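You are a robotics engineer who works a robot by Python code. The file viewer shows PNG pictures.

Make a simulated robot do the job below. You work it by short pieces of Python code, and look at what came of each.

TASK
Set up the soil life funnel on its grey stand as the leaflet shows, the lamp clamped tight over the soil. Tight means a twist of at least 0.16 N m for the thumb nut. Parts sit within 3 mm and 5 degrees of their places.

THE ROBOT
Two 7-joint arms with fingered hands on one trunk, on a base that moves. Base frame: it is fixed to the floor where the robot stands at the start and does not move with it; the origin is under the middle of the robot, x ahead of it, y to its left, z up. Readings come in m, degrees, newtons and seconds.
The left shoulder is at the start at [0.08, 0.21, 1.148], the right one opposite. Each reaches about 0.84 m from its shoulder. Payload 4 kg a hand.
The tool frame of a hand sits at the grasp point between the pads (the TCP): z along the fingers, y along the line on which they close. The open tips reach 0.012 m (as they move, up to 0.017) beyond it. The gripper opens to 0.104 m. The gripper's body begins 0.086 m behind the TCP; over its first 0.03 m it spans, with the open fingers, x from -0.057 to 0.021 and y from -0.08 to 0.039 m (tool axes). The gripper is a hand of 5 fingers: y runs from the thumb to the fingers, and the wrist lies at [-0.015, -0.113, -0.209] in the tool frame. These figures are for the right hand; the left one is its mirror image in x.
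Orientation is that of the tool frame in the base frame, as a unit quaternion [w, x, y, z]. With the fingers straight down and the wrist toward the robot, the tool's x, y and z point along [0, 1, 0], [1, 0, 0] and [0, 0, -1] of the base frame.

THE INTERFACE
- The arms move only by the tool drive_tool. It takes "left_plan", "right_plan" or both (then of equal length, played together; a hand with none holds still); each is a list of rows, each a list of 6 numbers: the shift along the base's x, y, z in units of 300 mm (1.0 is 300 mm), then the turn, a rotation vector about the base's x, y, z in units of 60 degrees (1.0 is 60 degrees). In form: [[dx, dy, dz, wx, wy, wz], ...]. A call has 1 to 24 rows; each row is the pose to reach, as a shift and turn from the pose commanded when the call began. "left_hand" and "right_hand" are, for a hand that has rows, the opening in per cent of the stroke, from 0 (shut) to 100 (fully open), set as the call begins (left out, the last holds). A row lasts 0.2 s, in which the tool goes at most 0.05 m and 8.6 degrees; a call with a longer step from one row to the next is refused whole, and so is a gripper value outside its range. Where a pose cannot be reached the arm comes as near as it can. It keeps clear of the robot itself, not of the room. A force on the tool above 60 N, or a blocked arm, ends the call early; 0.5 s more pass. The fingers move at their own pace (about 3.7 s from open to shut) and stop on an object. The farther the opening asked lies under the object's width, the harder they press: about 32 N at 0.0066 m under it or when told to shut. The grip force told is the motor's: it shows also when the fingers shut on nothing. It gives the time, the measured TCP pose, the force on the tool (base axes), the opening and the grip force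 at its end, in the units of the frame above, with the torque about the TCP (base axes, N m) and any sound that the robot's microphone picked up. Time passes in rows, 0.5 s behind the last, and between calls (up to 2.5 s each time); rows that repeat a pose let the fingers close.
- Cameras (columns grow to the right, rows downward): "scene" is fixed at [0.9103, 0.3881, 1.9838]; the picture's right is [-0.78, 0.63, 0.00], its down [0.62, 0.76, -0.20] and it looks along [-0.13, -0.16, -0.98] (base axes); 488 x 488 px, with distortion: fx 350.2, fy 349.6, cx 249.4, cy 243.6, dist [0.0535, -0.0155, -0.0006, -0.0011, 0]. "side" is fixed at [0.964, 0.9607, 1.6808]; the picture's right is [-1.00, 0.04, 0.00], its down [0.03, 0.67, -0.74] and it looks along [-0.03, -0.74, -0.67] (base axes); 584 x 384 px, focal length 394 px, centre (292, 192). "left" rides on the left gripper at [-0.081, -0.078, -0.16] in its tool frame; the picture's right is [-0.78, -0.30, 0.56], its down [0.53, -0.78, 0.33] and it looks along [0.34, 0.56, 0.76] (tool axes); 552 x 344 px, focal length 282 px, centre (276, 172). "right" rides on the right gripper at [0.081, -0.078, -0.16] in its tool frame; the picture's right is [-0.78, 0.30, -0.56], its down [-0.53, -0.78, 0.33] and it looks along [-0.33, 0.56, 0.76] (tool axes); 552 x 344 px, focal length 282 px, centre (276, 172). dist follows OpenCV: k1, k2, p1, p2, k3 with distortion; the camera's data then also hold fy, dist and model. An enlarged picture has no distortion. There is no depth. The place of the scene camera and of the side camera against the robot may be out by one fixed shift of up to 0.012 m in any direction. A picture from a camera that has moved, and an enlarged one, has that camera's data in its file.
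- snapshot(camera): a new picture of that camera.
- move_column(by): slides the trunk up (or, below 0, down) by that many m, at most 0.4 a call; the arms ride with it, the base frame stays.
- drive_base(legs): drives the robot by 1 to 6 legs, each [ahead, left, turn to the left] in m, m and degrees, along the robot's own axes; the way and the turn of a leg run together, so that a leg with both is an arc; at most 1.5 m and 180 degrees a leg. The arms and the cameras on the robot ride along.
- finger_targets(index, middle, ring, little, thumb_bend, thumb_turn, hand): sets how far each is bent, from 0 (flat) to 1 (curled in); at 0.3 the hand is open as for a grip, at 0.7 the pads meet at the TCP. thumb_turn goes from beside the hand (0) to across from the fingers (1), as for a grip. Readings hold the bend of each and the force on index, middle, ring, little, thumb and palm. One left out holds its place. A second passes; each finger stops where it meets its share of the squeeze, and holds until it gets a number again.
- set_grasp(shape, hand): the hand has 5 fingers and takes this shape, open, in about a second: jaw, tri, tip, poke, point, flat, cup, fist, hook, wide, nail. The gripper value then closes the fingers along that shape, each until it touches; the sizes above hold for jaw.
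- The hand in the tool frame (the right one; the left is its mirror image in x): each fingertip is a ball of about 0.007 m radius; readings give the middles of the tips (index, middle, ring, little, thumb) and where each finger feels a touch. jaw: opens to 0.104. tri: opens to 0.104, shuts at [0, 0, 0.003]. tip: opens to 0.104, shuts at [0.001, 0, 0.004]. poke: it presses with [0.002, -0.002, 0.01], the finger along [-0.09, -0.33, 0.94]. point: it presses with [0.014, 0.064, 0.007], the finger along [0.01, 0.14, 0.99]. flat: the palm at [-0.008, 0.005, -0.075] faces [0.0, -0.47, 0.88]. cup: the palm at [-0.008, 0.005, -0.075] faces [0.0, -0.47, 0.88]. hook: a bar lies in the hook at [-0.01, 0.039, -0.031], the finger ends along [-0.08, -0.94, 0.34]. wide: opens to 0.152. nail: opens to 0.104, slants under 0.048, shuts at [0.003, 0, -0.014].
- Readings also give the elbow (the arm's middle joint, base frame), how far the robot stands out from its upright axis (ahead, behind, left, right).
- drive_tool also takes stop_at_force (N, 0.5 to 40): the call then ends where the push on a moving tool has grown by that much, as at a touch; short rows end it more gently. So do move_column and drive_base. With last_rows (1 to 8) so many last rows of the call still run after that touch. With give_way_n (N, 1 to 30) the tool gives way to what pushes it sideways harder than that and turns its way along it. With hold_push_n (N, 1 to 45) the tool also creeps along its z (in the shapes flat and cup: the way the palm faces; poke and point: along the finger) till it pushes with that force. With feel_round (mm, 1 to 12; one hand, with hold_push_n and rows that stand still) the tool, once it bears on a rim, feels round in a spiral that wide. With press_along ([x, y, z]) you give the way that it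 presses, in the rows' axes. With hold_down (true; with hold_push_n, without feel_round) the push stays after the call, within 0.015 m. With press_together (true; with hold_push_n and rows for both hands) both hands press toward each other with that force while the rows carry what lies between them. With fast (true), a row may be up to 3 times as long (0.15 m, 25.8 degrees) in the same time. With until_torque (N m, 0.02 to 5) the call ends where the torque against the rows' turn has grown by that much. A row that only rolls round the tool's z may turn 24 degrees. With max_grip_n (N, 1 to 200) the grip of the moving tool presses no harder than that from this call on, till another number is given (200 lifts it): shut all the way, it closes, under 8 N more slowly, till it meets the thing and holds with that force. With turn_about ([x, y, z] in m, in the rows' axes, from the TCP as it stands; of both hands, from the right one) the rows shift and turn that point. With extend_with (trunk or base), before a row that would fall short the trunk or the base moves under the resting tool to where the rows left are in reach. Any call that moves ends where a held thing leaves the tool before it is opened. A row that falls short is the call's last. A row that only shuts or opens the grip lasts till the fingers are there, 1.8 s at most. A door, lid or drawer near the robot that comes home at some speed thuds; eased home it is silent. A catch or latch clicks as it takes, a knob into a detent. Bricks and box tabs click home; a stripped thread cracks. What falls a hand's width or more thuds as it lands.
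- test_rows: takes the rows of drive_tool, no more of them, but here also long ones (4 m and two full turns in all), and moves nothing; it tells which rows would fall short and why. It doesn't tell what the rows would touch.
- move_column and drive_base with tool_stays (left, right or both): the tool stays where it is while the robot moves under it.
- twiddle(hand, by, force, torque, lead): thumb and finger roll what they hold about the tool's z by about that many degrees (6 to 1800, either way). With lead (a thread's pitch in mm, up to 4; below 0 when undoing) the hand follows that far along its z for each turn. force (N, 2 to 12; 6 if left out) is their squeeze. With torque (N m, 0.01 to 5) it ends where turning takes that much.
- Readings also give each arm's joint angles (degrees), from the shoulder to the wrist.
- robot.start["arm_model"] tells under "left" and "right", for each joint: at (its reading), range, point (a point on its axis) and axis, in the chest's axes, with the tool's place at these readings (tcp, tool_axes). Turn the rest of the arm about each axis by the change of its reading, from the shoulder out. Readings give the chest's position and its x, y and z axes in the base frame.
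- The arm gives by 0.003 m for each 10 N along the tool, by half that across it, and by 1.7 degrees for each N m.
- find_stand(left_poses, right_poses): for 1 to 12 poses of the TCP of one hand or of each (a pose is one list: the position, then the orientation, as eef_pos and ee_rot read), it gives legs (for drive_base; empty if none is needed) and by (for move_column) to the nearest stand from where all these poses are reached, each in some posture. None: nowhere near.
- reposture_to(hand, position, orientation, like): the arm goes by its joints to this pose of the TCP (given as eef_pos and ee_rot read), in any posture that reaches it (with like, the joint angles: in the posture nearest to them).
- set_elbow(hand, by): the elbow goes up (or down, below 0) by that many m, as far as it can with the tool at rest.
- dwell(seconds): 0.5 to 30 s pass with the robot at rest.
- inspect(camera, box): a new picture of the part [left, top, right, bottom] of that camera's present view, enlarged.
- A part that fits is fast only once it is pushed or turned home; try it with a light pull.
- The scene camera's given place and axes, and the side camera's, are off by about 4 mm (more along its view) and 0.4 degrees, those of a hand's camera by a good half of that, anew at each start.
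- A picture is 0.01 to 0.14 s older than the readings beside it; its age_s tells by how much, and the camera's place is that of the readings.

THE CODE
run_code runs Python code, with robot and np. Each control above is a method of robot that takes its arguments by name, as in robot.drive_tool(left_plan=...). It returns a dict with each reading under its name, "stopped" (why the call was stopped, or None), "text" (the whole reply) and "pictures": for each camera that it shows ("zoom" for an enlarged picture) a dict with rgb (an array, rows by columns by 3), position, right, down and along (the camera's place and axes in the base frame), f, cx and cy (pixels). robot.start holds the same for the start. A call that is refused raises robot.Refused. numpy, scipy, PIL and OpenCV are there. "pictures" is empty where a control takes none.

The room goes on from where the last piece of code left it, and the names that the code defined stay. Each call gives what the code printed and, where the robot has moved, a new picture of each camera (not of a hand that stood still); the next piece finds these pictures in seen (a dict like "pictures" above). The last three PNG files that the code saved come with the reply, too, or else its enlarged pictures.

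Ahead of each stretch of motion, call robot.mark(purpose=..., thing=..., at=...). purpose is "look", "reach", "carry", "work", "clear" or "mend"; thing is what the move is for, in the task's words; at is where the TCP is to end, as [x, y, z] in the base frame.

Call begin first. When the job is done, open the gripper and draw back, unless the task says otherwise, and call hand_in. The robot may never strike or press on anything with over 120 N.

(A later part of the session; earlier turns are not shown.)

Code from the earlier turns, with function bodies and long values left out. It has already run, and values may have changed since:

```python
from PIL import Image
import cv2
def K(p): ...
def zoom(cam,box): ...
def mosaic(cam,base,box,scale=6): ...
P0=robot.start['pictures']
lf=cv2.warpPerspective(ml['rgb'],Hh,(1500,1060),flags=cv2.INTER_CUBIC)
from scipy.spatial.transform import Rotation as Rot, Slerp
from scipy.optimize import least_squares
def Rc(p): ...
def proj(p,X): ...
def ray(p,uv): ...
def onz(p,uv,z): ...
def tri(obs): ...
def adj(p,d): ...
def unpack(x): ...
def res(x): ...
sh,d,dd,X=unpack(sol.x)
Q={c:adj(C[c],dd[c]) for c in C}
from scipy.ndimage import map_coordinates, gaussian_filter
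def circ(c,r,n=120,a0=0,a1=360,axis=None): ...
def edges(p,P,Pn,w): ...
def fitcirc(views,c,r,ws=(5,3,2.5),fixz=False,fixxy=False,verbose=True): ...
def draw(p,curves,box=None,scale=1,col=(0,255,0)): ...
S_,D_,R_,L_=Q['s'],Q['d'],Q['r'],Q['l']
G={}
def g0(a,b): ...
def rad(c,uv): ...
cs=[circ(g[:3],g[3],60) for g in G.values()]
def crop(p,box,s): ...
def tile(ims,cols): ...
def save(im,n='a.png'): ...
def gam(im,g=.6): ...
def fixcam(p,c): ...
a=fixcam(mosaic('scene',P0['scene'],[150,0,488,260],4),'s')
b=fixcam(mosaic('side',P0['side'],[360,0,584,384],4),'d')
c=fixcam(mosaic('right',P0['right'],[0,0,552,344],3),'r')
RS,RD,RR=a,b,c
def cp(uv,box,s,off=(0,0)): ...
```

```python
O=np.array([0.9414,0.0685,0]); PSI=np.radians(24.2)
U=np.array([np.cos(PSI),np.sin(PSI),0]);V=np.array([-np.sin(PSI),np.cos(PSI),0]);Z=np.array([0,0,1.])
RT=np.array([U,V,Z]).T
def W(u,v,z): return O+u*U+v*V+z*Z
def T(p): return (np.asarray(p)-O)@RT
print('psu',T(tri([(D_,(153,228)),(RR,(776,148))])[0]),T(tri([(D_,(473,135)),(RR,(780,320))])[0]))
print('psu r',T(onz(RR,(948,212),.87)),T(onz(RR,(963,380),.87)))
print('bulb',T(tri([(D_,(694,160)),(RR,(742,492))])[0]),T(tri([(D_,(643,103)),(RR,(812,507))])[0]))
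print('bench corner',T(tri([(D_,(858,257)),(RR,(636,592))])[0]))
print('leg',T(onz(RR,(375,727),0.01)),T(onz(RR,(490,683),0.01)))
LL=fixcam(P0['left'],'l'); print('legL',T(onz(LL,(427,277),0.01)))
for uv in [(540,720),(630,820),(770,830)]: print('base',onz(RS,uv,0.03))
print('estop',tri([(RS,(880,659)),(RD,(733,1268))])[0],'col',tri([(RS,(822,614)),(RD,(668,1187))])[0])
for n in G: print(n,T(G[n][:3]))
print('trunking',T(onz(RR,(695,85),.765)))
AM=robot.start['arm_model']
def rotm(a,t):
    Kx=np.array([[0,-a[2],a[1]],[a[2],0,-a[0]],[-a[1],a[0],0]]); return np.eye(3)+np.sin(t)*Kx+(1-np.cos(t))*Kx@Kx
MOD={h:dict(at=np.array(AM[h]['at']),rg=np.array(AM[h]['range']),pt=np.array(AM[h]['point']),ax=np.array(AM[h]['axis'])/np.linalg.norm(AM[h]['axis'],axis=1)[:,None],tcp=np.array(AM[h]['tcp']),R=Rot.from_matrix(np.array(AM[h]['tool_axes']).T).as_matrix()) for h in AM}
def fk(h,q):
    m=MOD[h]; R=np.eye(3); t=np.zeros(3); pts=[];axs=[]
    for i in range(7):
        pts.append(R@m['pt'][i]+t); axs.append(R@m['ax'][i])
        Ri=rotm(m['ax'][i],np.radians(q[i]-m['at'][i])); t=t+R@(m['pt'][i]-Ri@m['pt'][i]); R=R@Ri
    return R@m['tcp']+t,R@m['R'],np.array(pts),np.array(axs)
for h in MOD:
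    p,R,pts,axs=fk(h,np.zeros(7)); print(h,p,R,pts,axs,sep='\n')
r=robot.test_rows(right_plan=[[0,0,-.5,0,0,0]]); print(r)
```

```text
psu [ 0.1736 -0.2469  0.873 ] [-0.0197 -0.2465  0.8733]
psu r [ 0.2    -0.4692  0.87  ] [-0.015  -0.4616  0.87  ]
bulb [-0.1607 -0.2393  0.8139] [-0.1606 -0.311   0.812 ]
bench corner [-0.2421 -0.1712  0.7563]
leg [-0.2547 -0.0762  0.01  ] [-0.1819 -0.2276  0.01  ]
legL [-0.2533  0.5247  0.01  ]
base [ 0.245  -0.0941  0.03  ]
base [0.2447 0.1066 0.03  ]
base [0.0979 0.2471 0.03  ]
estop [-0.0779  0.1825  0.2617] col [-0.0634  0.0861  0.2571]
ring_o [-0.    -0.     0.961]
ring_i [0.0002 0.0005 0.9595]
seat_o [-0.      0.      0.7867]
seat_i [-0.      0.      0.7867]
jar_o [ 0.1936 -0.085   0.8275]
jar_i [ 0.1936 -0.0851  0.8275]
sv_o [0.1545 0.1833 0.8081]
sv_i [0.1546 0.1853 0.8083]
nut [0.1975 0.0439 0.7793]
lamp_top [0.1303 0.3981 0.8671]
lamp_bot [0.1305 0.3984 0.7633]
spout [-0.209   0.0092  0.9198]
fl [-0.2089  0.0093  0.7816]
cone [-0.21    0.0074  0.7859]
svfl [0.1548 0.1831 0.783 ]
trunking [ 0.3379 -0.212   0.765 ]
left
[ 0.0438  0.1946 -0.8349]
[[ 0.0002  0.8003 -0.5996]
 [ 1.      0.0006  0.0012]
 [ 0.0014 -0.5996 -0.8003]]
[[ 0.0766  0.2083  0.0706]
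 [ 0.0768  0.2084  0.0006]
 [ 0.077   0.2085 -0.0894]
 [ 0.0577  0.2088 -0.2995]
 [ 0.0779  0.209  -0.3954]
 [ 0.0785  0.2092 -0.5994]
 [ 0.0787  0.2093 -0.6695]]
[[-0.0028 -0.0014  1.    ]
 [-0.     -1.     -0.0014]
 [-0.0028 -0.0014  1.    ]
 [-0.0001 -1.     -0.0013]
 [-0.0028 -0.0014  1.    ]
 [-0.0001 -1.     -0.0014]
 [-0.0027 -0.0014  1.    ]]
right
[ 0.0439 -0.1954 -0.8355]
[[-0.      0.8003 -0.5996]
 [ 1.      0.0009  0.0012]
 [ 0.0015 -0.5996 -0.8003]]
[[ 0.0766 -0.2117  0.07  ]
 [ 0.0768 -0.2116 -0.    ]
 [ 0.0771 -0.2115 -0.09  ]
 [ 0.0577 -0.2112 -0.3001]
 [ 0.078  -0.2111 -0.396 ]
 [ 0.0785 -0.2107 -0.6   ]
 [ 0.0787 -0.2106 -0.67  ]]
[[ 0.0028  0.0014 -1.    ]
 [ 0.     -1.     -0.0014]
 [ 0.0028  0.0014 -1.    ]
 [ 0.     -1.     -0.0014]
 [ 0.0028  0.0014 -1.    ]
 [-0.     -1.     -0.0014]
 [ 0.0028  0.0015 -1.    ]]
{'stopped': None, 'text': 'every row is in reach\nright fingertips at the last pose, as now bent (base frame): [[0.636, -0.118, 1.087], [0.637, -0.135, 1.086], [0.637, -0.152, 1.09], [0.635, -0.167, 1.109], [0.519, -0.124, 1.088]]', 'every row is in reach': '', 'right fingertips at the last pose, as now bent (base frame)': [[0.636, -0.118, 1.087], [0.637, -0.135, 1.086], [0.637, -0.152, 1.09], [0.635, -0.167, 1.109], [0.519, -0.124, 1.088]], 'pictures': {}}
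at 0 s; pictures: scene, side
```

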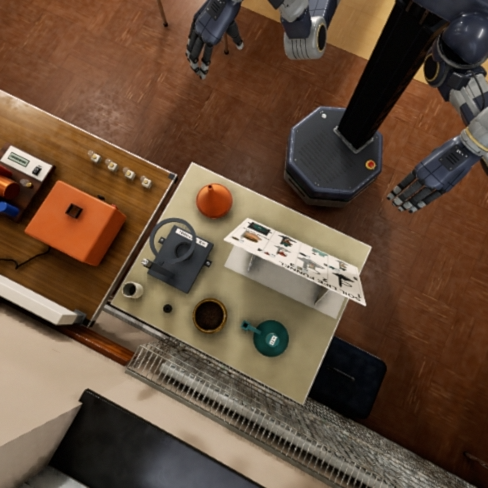

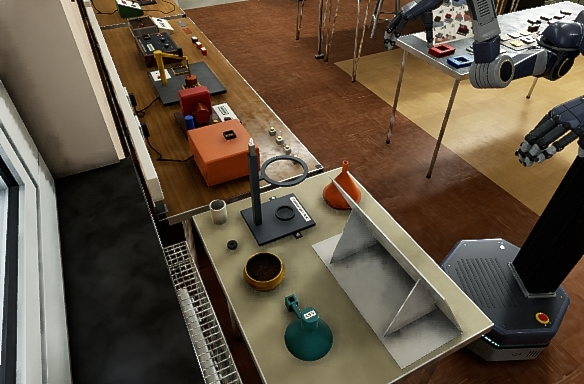

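```python
TZ=0.7635
def sdbox(P,lo,hi):
    c=(np.array(lo)+hi)/2;h=(np.array(hi)-lo)/2;q=np.abs(P-c)-h
    return np.linalg.norm(np.maximum(q,0),axis=-1)+np.minimum(q.max(-1),0)
def sdring(P,c,r0,r1,z0,z1):
    r=np.hypot(P[:,0]-c[0],P[:,1]-c[1]); return sdbox(np.c_[r,P[:,2]],[r0 if r0>0 else -r1,z0],[r1,z1])
def sdleaf(P):
    a=np.array([-0.212,0.765]);b=np.array([-0.061,1.029]);L=np.linalg.norm(b-a);e=(b-a)/L;n=np.array([-e[1],e[0]])
    d=P[:,[0,2]]-a
    return sdbox(np.c_[d@e,d@n,P[:,1]],[0,-.005,.142],[L,.005,.568])
def sdfun(P):
    return np.min([sdring(P,(-.209,.009),0,r,TZ,z) for r,z in [(.066,.785),(.05,.805),(.04,.825),(.03,.845),(.02,.87),(.009,.92)]],axis=0)
OBS={'table':lambda P:sdbox(P,[-.308,-.14,.73],[.27,.58,TZ]),'bench':lambda P:sdbox(P,[-.245,-2,.72],[.36,-.165,.76]),
 'psu':lambda P:sdbox(P,[-.035,-.47,.75],[.2,-.243,.876]),'psu2':lambda P:sdbox(P,[.02,-.40,.75],[.09,-.32,.895]),'bulbs':lambda P:sdbox(P,[-.18,-.48,.75],[-.14,-.22,.83]),
 'wall':lambda P:sdbox(P,[.32,-2,.7],[.6,-.17,.95]),'wall2':lambda P:sdbox(P,[.39,-2,.3],[.6,2,2]),
 'leaf':sdleaf,'gusset':lambda P:np.minimum(sdbox(P,[-.1,.225,.76],[-.04,.235,.9]),sdbox(P,[-.1,.475,.76],[-.04,.485,.9])),
 'sbase':lambda P:sdbox(P,[-.068,-.08,.76],[.125,.08,.777]),'seat':lambda P:sdring(P,(0,0),.026,.032,.77,.787),
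 'post':lambda P:sdbox(P,[.085,-.01,.76],[.105,.01,1.049]),'stud':lambda P:sdbox(P,[.088,-.007,.76],[.102,.007,1.098]),'ring':lambda P:sdring(P,(0,0),.057,.069,.953,.961),
 'funnel':sdfun,'jar':lambda P:sdring(P,(.1936,-.085),0,.025,TZ,.828),'sieve':lambda P:sdring(P,(.1547,.1832),0,.053,TZ,.808),
 'lamp':lambda P:np.min([sdring(P,(.1304,.3982),0,r,TZ,z) for r,z in [(.06,.775),(.045,.80),(.03,.82),(.02,.868)]],axis=0)}
def seg(a,b,r0,r1,n):
    t=np.linspace(0,1,n)[:,None]; return np.c_[np.array(a)*(1-t)+np.array(b)*t,r0*(1-t)+r1*t]
def handsph(h,w):
    y=w/2+.007; S=[]
    for x0,x1,dz in [(.013,.006,0),(-.008,-.011,0),(-.028,-.028,-.003),(-.048,-.043,-.018)]:
        m=(x0,.025,-.088); pip=(x0,.03+.48*y,-.048+dz*.3); dip=((x0+x1)/2,.018+.8*y,-.014+dz*.7); tip=(x1,y,.003+dz)
        S+=[seg(m,pip,.012,.011,3),seg(pip,dip,.011,.009,3),seg(dip,tip,.009,.007,3)]
        S+=[seg((x0*.6-.006,-.05,-.135),(x0*.8-.003,.018,-.092),.022,.016,4)]
    S+=[seg((0,-.04,-.11),(0,-.025-.5*y,-.055),.018,.015,3),seg((0,-.025-.5*y,-.055),(0,-y,.002),.012,.008,5)]
    S+=[seg((-.015,-.071,-.153),(-.015,-.113,-.209),.036,.045,3),np.array([[.081,-.078,-.16,.028],[.04,-.075,-.157,.02]])]
    S=np.vstack(S)
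    if h=='left': S[:,0]*=-1
    return S
def Rz(d): return rotm([0,0,1.],np.radians(d))
def Ry(d): return rotm([0,1.,0],np.radians(d))
def Rx(d): return rotm([1.,0,0],np.radians(d))
RD0=np.array([[0,1,0],[1,0,0],[0,0,-1.]])
def ori(yaw,roll=0,pitch=0): return Rz(yaw)@Ry(-pitch)@Rx(roll)@RD0   # roll>0: fingers point left; pitch>0: fingers point ahead
def toC(B,p,R): Rb=Rz(B[2]); return Rb.T@(np.asarray(p)-[B[0],B[1],B[3]])-[0,.0018,0],Rb.T@R
def frC(B,P): return (P+[0,.0018,0])@Rz(B[2]).T+[B[0],B[1],B[3]]
def ik(h,p,R,q0,it=60,qn=None,kn=0.0):
    q=np.array(q0,float); rg=MOD[h]['rg']
    for k in range(it):
        pp,RR_,pts,axs=fk(h,q); e=np.r_[p-pp,.25*Rot.from_matrix(R@RR_.T).as_rotvec()]
        n=np.linalg.norm(e)
        if n<2e-4 and (qn is None or k>8): break
        J=np.vstack([np.cross(axs,pp-pts).T,.25*axs.T])
        for _ in range(2):
            Ji=J.T@np.linalg.inv(J@J.T+(1e-5+n*n*.1)*np.eye(6)); dq=np.degrees(Ji@e)
            if qn is not None and k<8: dq+=(np.eye(7)-Ji@J)@(kn*(qn-q))
            bad=((q<=rg[:,0])&(dq<0))|((q>=rg[:,1])&(dq>0))
            if not bad.any(): break
            J[:,bad]=0
        q=np.clip(q+dq*min(1,25/max(np.abs(dq).max(),1e-9)),rg[:,0],rg[:,1])
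    return q,n
def clear_hand(h,p,R,w,skip=()):
    S=handsph(h,w); P=S[:,:3]@R.T+p
    return min(((OBS[o](P)-S[:,3]).min().round(3),o) for o in OBS if o not in skip)
def armsph(h,B,q):
    pts=frC(B,fk(h,q)[2]); return np.vstack([seg(pts[1],pts[3],.06,.058,7),seg(pts[4],pts[5],.048,.045,7)])
def clear_arm(h,B,q,skip=()):
    S=armsph(h,B,q); return min(((OBS[o](S[:,:3])-S[:,3]).min().round(3),o) for o in OBS if o not in skip)
def family(h,B,p,R,skip=(),show=True):
    pc,Rc_=toC(B,p,R); out=[]; s=1 if h=='left' else 1
    for j1,j3 in [(-40,40),(0,0),(20,-30),(40,-60),(50,-90),(40,-120)]:
        best=None
        for j5,j6,j7 in [(0,-50,0),(0,50,0),(90,-50,0),(-90,-50,0)]:
            q,n=ik(h,pc,Rc_,[j1,40,j3,70,j5,j6,j7],40)
            if n<1e-3:
                m=np.minimum(q-MOD[h]['rg'][:,0],MOD[h]['rg'][:,1]-q).min()
                if best is None or (q[5]<0,m)>(best[0][5]<0,best[1]): best=(q,m)
        if best: out.append((best[0].round(0),round(best[1]),clear_arm(h,B,best[0],skip),frC(B,fk(h,best[0])[2])[3].round(2)))
    if show:
        for o in out: print('   ',o[0],o[1],float(o[2][0]),o[2][1],o[3])
    return out
import time
t=time.time()
print('start',T([0.0034,0.0003,0]))
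for roll in [0,30,45,60]:
  for pitch in [0,20,40]:
    s=''
    for yaw in [-60,-30,0,30,60,90]:
        a=clear_hand('right',np.array([.1936,-.085,.812]),ori(yaw,roll,pitch),.08,('jar',)); b=min(clear_hand('right',np.array([0,0,z]),ori(yaw,roll,pitch),.06) for z in (.825,.842))
        s+=' | %d %.3f %s %.3f %s'%(yaw,*a,*b)
    print(roll,pitch,s)
print(time.time()-t)
```

```text
start [-0.8835  0.3223  0.    ]
0 0  | -60 -0.026 post -0.023 ring | -30 -0.014 post -0.023 ring | 0 -0.017 post -0.023 ring | 30 0.006 ring -0.023 ring | 60 0.039 table -0.023 ring | 90 0.039 table -0.023 ring
0 20  | -60 -0.020 post -0.038 leaf | -30 -0.038 ring -0.013 ring | 0 -0.012 ring -0.013 ring | 30 -0.001 ring -0.013 ring | 60 0.023 table -0.013 ring | 90 0.023 table -0.013 ring
0 40  | -60 -0.026 post -0.046 leaf | -30 -0.011 post -0.010 leaf | 0 0.009 table -0.027 funnel | 30 -0.003 psu -0.003 funnel | 60 -0.025 psu 0.005 seat | 90 -0.023 psu -0.002 psu
30 0  | -60 -0.028 ring -0.015 ring | -30 0.019 post -0.015 ring | 0 0.028 table -0.015 ring | 30 0.028 table -0.015 ring | 60 0.028 table -0.015 ring | 90 -0.015 wall -0.020 post
30 20  | -60 -0.029 post 0.003 leaf | -30 -0.020 ring -0.010 funnel | 0 0.015 ring 0.005 ring | 30 0.003 psu 0.005 ring | 60 0.002 psu -0.004 post | 90 -0.036 wall -0.013 post
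30 40  | -60 -0.011 post -0.014 leaf | -30 0.009 table -0.030 funnel | 0 -0.004 psu 0.002 funnel | 30 -0.049 psu 0.005 seat | 60 -0.049 psu -0.029 psu | 90 -0.036 wall -0.008 post
45 0  | -60 -0.041 ring -0.002 funnel | -30 0.022 table 0.009 ring | 0 0.016 psu 0.009 ring | 30 0.003 psu 0.009 ring | 60 0.001 wall -0.012 post | 90 -0.048 wall -0.023 post
45 20  | -60 -0.022 post -0.009 funnel | -30 -0.010 ring 0.016 funnel | 0 -0.019 psu 0.016 seat | 30 -0.030 psu 0.007 psu | 60 0.012 psu -0.010 post | 90 -0.077 wall -0.021 post
45 40  | -60 0.006 post -0.017 funnel | -30 0.009 table -0.011 funnel | 0 -0.045 psu 0.005 seat | 30 -0.077 psu -0.004 psu | 60 -0.025 psu -0.033 psu | 90 -0.077 wall -0.021 post
60 0  | -60 -0.001 ring -0.042 funnel | -30 0.012 table 0.009 seat | 0 -0.027 psu 0.009 seat | 30 -0.034 psu 0.002 psu | 60 -0.025 wall -0.011 post | 90 -0.073 wall -0.023 post
60 20  | -60 -0.001 ring -0.044 funnel | -30 0.018 psu 0.017 seat | 0 -0.062 psu 0.008 bulbs | 30 -0.063 psu -0.034 psu | 60 -0.013 wall -0.015 psu | 90 -0.097 wall -0.017 post
60 40  | -60 -0.013 sbase -0.056 funnel | -30 0.004 bench -0.008 funnel | 0 -0.075 psu -0.013 bulbs | 30 -0.083 psu -0.038 psu | 60 -0.027 psu -0.022 psu | 90 -0.105 wall -0.023 post
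0.22557616233825684
at 0 s; pictures: none, as the robot has not moved
```

```python
B=(-.50,.10,0,1.2)
FP=np.array([-.209,.009,.9])
for n,h,p,R,sk in [('jar pick','right',(.1936,-.085,.812),ori(-15,50),('jar',)),('jar place','right',(0,0,.825),ori(0,50),()),
 ('spout top yaw90','right',FP,ori(90),('funnel',)),('spout top yaw60','right',FP,ori(60),('funnel',)),
 ('spout side thumbdown','right',FP,ori(120,-90),('funnel',)),('spout side thumbdown','right',FP,ori(120,-70),('funnel',)),
 ('ho V right','right',(-.2,.0,1.0),ori(0,90),('funnel',)),('ho H right','right',(-.2,.0,1.15),ori(80,0,90),('funnel',)),
 ('ho V left','left',(-.2,.0,1.13),ori(-60),('funnel',)),('ho H left','left',(-.18,.13,1.15),ori(-10,-90),('funnel',)),('ho H left2','left',(-.18,.13,1.15),ori(-100,0,90),('funnel',)),
 ('fun place','left',(0,0,.975),ori(-45),('funnel',))]:
    print(n,clear_hand(h,np.array(p),R,.06,sk)); family(h,B,p,R,sk)
```

```text
jar pick (np.float64(0.016), 'psu')
    [  2.  41.  28.  42.  39. -52. -14.] 40 0.018 psu [-0.24 -0.11  0.96]
    [ -0.  42.  34.  42.  36. -54. -15.] 40 0.018 psu [-0.23 -0.1   0.97]
    [ 18.  40. -12.  42.  61. -44.  -5.] 40 0.018 psu [-0.26 -0.17  0.96]
    [ 26.  42. -33.  42.  73. -39.  -1.] 40 0.018 psu [-0.26 -0.2   0.97]
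    [ 32.  45. -50.  42.  85. -34.   0.] 40 0.018 psu [-0.26 -0.23  0.98]
    [ 36.  50. -65.  42.  98. -29.   0.] 40 0.018 psu [-0.25 -0.25  1.  ]
jar place (np.float64(0.012), 'seat')
    [-21.   9.  37.  88.  49. -69.  -6.] 46 0.084 bulbs [-0.4  -0.09  0.9 ]
    [ 18.   7.  -8.  88.  53. -64.  -3.] 51 0.082 bulbs [-0.41 -0.12  0.9 ]
    [ 46.   9. -40.  88.  56. -61.   0.] 54 0.08 bulbs [-0.41 -0.14  0.9 ]
    [ 50.  10. -45.  88.  57. -60.   1.] 55 0.079 bulbs [-0.41 -0.15  0.9 ]
    [ 68.  16. -70.  88.  62. -54.   5.] 39 0.077 bulbs [-0.41 -0.19  0.91]
    [  69.   50. -108.   88.   86.  -21.   21.] 38 0.084 psu [-0.36 -0.34  1.01]
spout top yaw90 (np.float64(0.083), 'leaf')
    [  53.   11.  -59.  124.   52. -114.  -55.] 1 0.115 table [-0.41 -0.16  0.9 ]
    [  57.   13.  -63.  124.   53. -112.  -54.] 3 0.116 table [-0.41 -0.17  0.91]
    [  58.   14.  -65.  124.   54. -112.  -54.] 3 0.118 table [-0.41 -0.17  0.91]
    [ 71.  40. -91. 124.  71. -88. -41.] 23 0.167 ring [-0.38 -0.3   0.97]
    [  68.   60. -100.  124.   81.  -68.  -36.] 23 0.167 ring [-0.34 -0.36  1.05]
    [  63.   77. -108.  124.   89.  -50.  -34.] 23 0.167 ring [-0.31 -0.38  1.14]
spout top yaw60 (np.float64(0.066), 'ring')
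    [-84. -21.  70. 135.  42. -92. -25.] 12 0.171 table [-0.45 -0.22  0.92]
    [ -19.   -6.   14.  135.   32. -103.  -40.] 12 0.156 table [-0.47 -0.12  0.9 ]
    [  14.   -6.  -18.  135.   30. -105.  -43.] 10 0.157 table [-0.47 -0.1   0.9 ]
    [  86.   35. -107.  135.   47.  -81.  -14.] 12 0.205 ring [-0.43 -0.29  0.96]
    [  86.   35. -107.  135.   47.  -82.  -14.] 12 0.205 ring [-0.43 -0.29  0.96]
    [  76.   56. -109.  135.   52.  -65.    1.] 12 0.205 ring [-0.38 -0.36  1.04]
spout side thumbdown (np.float64(0.028), 'table')
    [-67. -60.  27. 110. 161. -45. 128.] 3 0.118 table [-0.54 -0.35  1.07]
    [-36. -47.  28. 110. -56.  62. -25.] 19 0.118 table [-0.62 -0.24  1.01]
    [-20. -42.  26. 110. -67.  73. -18.] 24 0.118 table [-0.62 -0.18  0.99]
    [  0. -36.  19. 110. -77.  86. -14.] 29 0.118 table [-0.61 -0.1   0.97]
spout side thumbdown (np.float64(0.088), 'table')
    [ -15.  -38.   27.  123.   90.  -76. -165.] 7 0.166 bulbs [-0.62 -0.15  0.97]
    [  31.  -31.    3.  123.   76. -103. -168.] 4 0.166 bulbs [-0.57 -0.02  0.95]
    [   4.  -33.   18.  123.   84.  -88. -166.] 6 0.166 bulbs [-0.6  -0.09  0.96]
    [-47. -52.  36. 123. -73.  50.  10.] 14 0.166 bulbs [-0.6  -0.28  1.03]
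    [ 105.   69. -147.  123.  -35.   26.  -17.] 0 0.166 bulbs [-0.51 -0.38  1.11]
    [ 107.   68. -146.  123.  -38.   27.  -15.] 0 0.166 bulbs [-0.52 -0.38  1.1 ]
ho V right (np.float64(0.076), 'ring')
    [-24. -39.  37. 121. 114. -60.  -3.] 26 0.16 bulbs [-0.61 -0.18  0.98]
    [  5. -30.  23. 121. 100. -78.   3.] 26 0.16 bulbs [-0.59 -0.09  0.95]
    [ 39. -26.   2. 121.  91. -94.   5.] 21 0.16 bulbs [-0.54 -0.01  0.94]
    [  75.  -29.  -21.  121.   81. -110.    4.] 5 0.16 bulbs [-0.47  0.04  0.95]
    [ 101.   76. -146.  121. -155.  -35.  -77.] 1 0.16 bulbs [-0.49 -0.4   1.14]
    [  99.   76. -147.  121. -152.  -36.  -80.] 0 0.16 bulbs [-0.48 -0.4   1.15]
ho H right (np.float64(0.166), 'bulbs')
    [-33.  -9.  54. 117. 135. -83. -67.] 29 0.162 bulbs [-0.48 -0.13  0.91]
    [ 13.  -5.  13. 117. 130. -88. -63.] 27 0.152 table [-0.47 -0.1   0.9 ]
    [ 44.  -5. -17. 117. 129. -90. -61.] 25 0.147 table [-0.46 -0.08  0.9 ]
    [ 80.  -8. -50. 117. 126. -94. -59.] 21 0.14 table [-0.45 -0.06  0.9 ]
    [  93.   67. -120.  117. -163.  -66. -130.] 1 0.166 bulbs [-0.46 -0.39  1.09]
    [  86.   77. -125.  117.   28.   70.   38.] 21 0.166 bulbs [-0.42 -0.41  1.14]
ho V left (np.float64(0.184), 'ring')
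    [  -8.   78.  -45.  111.   62. -110.   38.] 5 0.056 leaf [-0.13  0.28  1.12]
    [ -10.   76.  -42.  111.   60. -113.   36.] 2 0.051 leaf [-0.14  0.27  1.11]
    [  -4.   82.  -50.  111.   68. -104.   41.] 11 0.075 leaf [-0.13  0.31  1.15]
    [  4.  93. -59. 111.  77. -92.  45.] 23 0.129 leaf [-0.13  0.35  1.21]
    [  8. 100. -64. 111.  82. -85.  46.] 24 0.164 leaf [-0.13  0.37  1.24]
    [  9. 103. -66. 111.  85. -81.  46.] 21 0.181 leaf [-0.14  0.37  1.26]
ho H left (np.float64(0.081), 'leaf')
    [-84. -38.  84. 136.  97. -44.  49.] 11 0.171 leaf [-0.46  0.5   0.97]
    [ 15.   1.   0. 136.  81. -82.  48.] 11 0.13 table [-0.44  0.31  0.9 ]
    [ 19.   1.  -3. 136.  81. -82.  48.] 11 0.13 table [-0.44  0.31  0.9 ]
    [ 48.   1. -33. 136.  81. -81.  48.] 11 0.13 table [-0.44  0.31  0.9 ]
    [ 74.   2. -60. 136.  82. -80.  48.] 11 0.131 table [-0.44  0.32  0.9 ]
    [  92.   58. -102.  136.  112.  -24.   40.] 11 0.171 leaf [-0.45  0.57  1.05]
ho H left2 (np.float64(0.013), 'leaf')
    [-38.  12.  48. 104. 123. -94. -58.] 21 0.013 leaf [-0.39  0.27  0.9 ]
    [  3.   9.   2. 104. 129. -87. -63.] 28 0.013 leaf [-0.4   0.31  0.9 ]
    [ 32.  10. -30. 104. 133. -84. -66.] 31 0.013 leaf [-0.4   0.34  0.9 ]
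    [ 51.  13. -53. 104. 138. -80. -70.] 26 0.013 leaf [-0.4   0.37  0.91]
    [ 63.  20. -71. 104. 145. -75. -76.] 19 0.013 leaf [-0.4   0.41  0.92]
    [ 66.  25. -77. 104. 150. -73. -80.] 14 0.013 leaf [-0.39  0.43  0.93]
fun place (np.float64(0.006), 'post')
    [-67.  62.  59.  85. -30. -87. -42.] 28 0.105 leaf [-0.34  0.06  1.05]
    [ -7.  52. -38.  85.  30. -87.   8.] 28 0.042 leaf [-0.2   0.29  1.  ]
    [  4.  63. -60.  85.  44. -79.  20.] 36 0.038 leaf [-0.16  0.35  1.05]
    [  9.  74. -75.  85.  55. -70.  28.] 45 0.054 leaf [-0.14  0.37  1.11]
    [ 10.  77. -79.  85.  58. -67.  30.] 47 0.064 leaf [-0.14  0.38  1.13]
    [ 11.  84. -87.  85.  64. -61.  34.] 40 0.095 leaf [-0.13  0.38  1.17]
at 0 s; pictures: none, as the robot has not moved
```

```python
ST=dict(robot.start)
def upd(r,show=True):
    ST.update({k:v for k,v in r.items() if k!='pictures'})
    if show: print(r['text'])
    return r
def q2R(q): return Rot.from_quat([q[1],q[2],q[3],q[0]]).as_matrix()
def pose(h): return T(ST[h+'_eef_pos']),RT.T@q2R(ST[h+'_ee_rot'])
def curB():
    x,y,hd=ST['robot x, y, heading']; p=T([x,y,0]); return (p[0],p[1],hd-np.degrees(PSI),ST['chest position'][2])
def leg_to(u,v,hd):
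    b=curB(); d=(Rz(b[2]).T@[u-b[0],v-b[1],0]); th=hd-b[2]; t=np.radians(th)
    d=Rz(-th/2)@d*(1 if abs(t)<1e-4 else (t/2)/np.sin(t/2)); return [float(d[0]),float(d[1]),float(th)]
def mark(pu,th,p): robot.mark(purpose=pu,thing=th,at=[float(x) for x in W(*p)])
lg=leg_to(-.535,.10,0); print(lg)
mark('reach','jar',(.1936,-.085,.812))
r=upd(robot.drive_base(legs=[lg])); print(curB(),pose('right'),pose('left'))
```

```text
[0.39027529561249014, -0.1453832543173595, 24.2]
time: 3.0
left_eef_pos: [0.6667, 0.4622, 1.2378]
left_ee_rot: [0.001, 0.553, 0.833, -0.001]
left_contact_force: [0.2, -0.2, -0.4]
left_wrist_torque: [0.03, -0.04, -0.01]
left_gripper_width: 0.1036
left_finger_force: 0.0
left_shape: jaw
left_bend: [0.3, 0.3, 0.3, 0.3, 0.3, 0.97]
left_finger forces: [0.0, 0.0, 0.0, 0.0, 0.0, 0.0]
left_fingertips: [[-0.0067, 0.0582, 0.0027], [0.0114, 0.0597, 0.0036], [0.0282, 0.0609, 0.0004], [0.0437, 0.057, -0.0188], [-0.0006, -0.0595, 0.0022]]
left_joint angles: [64.1, 100.9, -29.7, 80.3, 78.3, -115.5, 13.5]
left_elbow: [0.4094, 0.4547, 1.1876]
right_eef_pos: [0.9887, 0.0459, 1.2419]
right_ee_rot: [0.001, 0.553, 0.833, -0.002]
right_contact_force: [-0.2, -1.0, 0.1]
right_wrist_torque: [-0.03, 0.0, -0.03]
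right_gripper_width: 0.1038
right_finger_force: 0.1
right_shape: jaw
right_bend: [0.3, 0.3, 0.3, 0.3, 0.3, 0.97]
right_finger forces: [0.0, 0.0, 0.1, 0.0, 0.1, 0.1]
right_fingertips: [[0.0059, 0.058, 0.0028], [-0.011, 0.0588, 0.0042], [-0.0285, 0.0589, 0.0012], [-0.0424, 0.0576, -0.018], [-0.0002, -0.0588, 0.0015]]
right_joint angles: [-26.3, 100.1, 24.4, 62.6, -42.4, -115.7, -12.3]
right_elbow: [0.7543, 0.004, 1.1843]
trunk travel left (down, up): [-0.523, 0.317]
robot x, y, heading: [0.4083, -0.0659, 22.9]
stands out: [0.653, 0.27, 0.549, 0.294]
chest position: [0.4109, -0.0636, 1.1476]
chest axes: [[0.9214, 0.3887, -0.0013], [-0.3887, 0.9214, -0.0019], [0.0005, 0.0023, 1.0]]
(np.float64(-0.5413448896797461), np.float64(0.09594102572738893), np.float64(-1.3000000000000007), 1.1476) (array([ 0.0339, -0.04  ,  1.2419]), array([[ 0.0237,  0.9997, -0.0023],
       [ 0.9997, -0.0237, -0.0038],
       [-0.0039, -0.0022, -1.    ]])) (array([-0.0892,  0.4717,  1.2378]), array([[ 0.0237,  0.9997, -0.0006],
       [ 0.9997, -0.0237, -0.0028],
       [-0.0028, -0.0006, -1.    ]]))
at 3 s; pictures: scene, right, left, side
```

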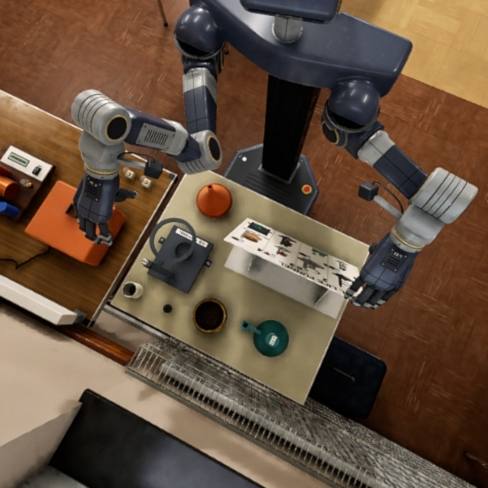

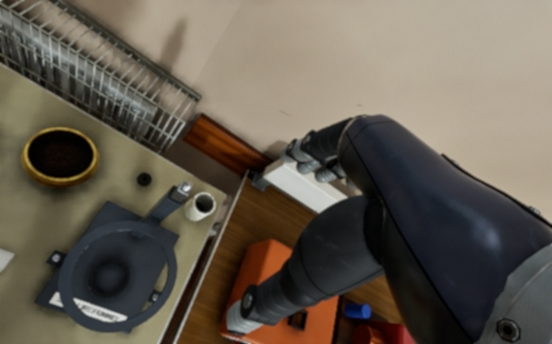

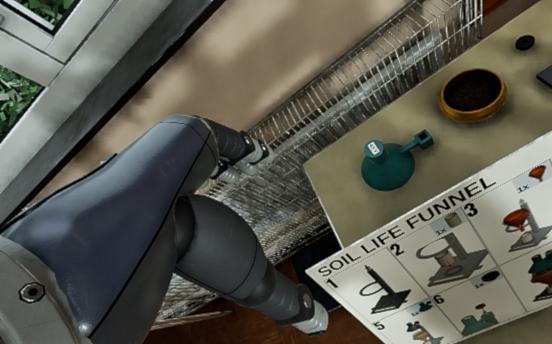

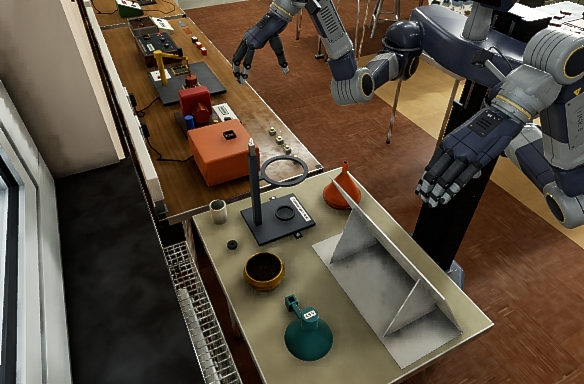

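```python
HC={'right':Rot.from_rotvec(dd['r'][3:]),'left':Rot.from_rotvec(dd['l'][3:])}
R00={h:q2R(robot.start[h+'_ee_rot']) for h in HC}
HD={'right':np.r_[R00['right'].T@dd['r'][:3],R00['right'].T@dd['r'][3:]],'left':np.r_[R00['left'].T@dd['l'][:3],R00['left'].T@dd['l'][3:]]}
def fixhand(p,h):
    R=p.get('toolR',q2R(ST[h+'_ee_rot'])); p['toolR']=R; q=adj(p,np.r_[R@HD[h][:3],R@HD[h][3:]]); q['raw']=p; return q
def shot(cam,box=None,s=6):
    H,Wd=P0[cam]['rgb'].shape[:2]
    if box is None: box=[0,0,Wd,H]
    p=mosaic(cam,P0[cam],box,s)
    if cam in HD: return fixhand(p,cam)
    q=fixcam(p,'s' if cam=='scene' else 'd'); q['raw']=p; return q
def TW(P): return np.asarray(P)@RT.T+O
def drawsph(p,S,im=None):
    im=p['rgb'].copy() if im is None else im
    P=TW(S[:,:3]); uv=proj(p,P); z=(P-p['position'])@Rc(p)[2]
    for a,zz,r in zip(uv,z,S[:,3]):
        if zz>0.03: cv2.circle(im,(int(a[0]),int(a[1])),int(r*p['f']/zz),(0,255,0),1)
    return im
def robsph(h):
    p,R=pose(h); S=handsph(h,ST[h+'_gripper_width']); S[:,:3]=S[:,:3]@R.T+p
    return np.vstack([S,armsph(h,curB(),ST[h+'_joint angles'])])
s1=shot('scene',[50,0,488,330],4); r1=shot('right',[0,100,300,344],5); l1=shot('left',[300,0,552,344],4)
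save(drawsph(s1,np.vstack([robsph('left'),robsph('right')]),gam(s1['rgb'])))
cs=[circ(g[:3],g[3],60) for g in G.values()]+[np.array([1.0285,.1076,1.098])]
save(gam(draw(r1,cs)),'b.png');save(gam(draw(l1,cs)),'c.png')
```

```text
at 3 s; pictures: a.png, b.png, c.png
```

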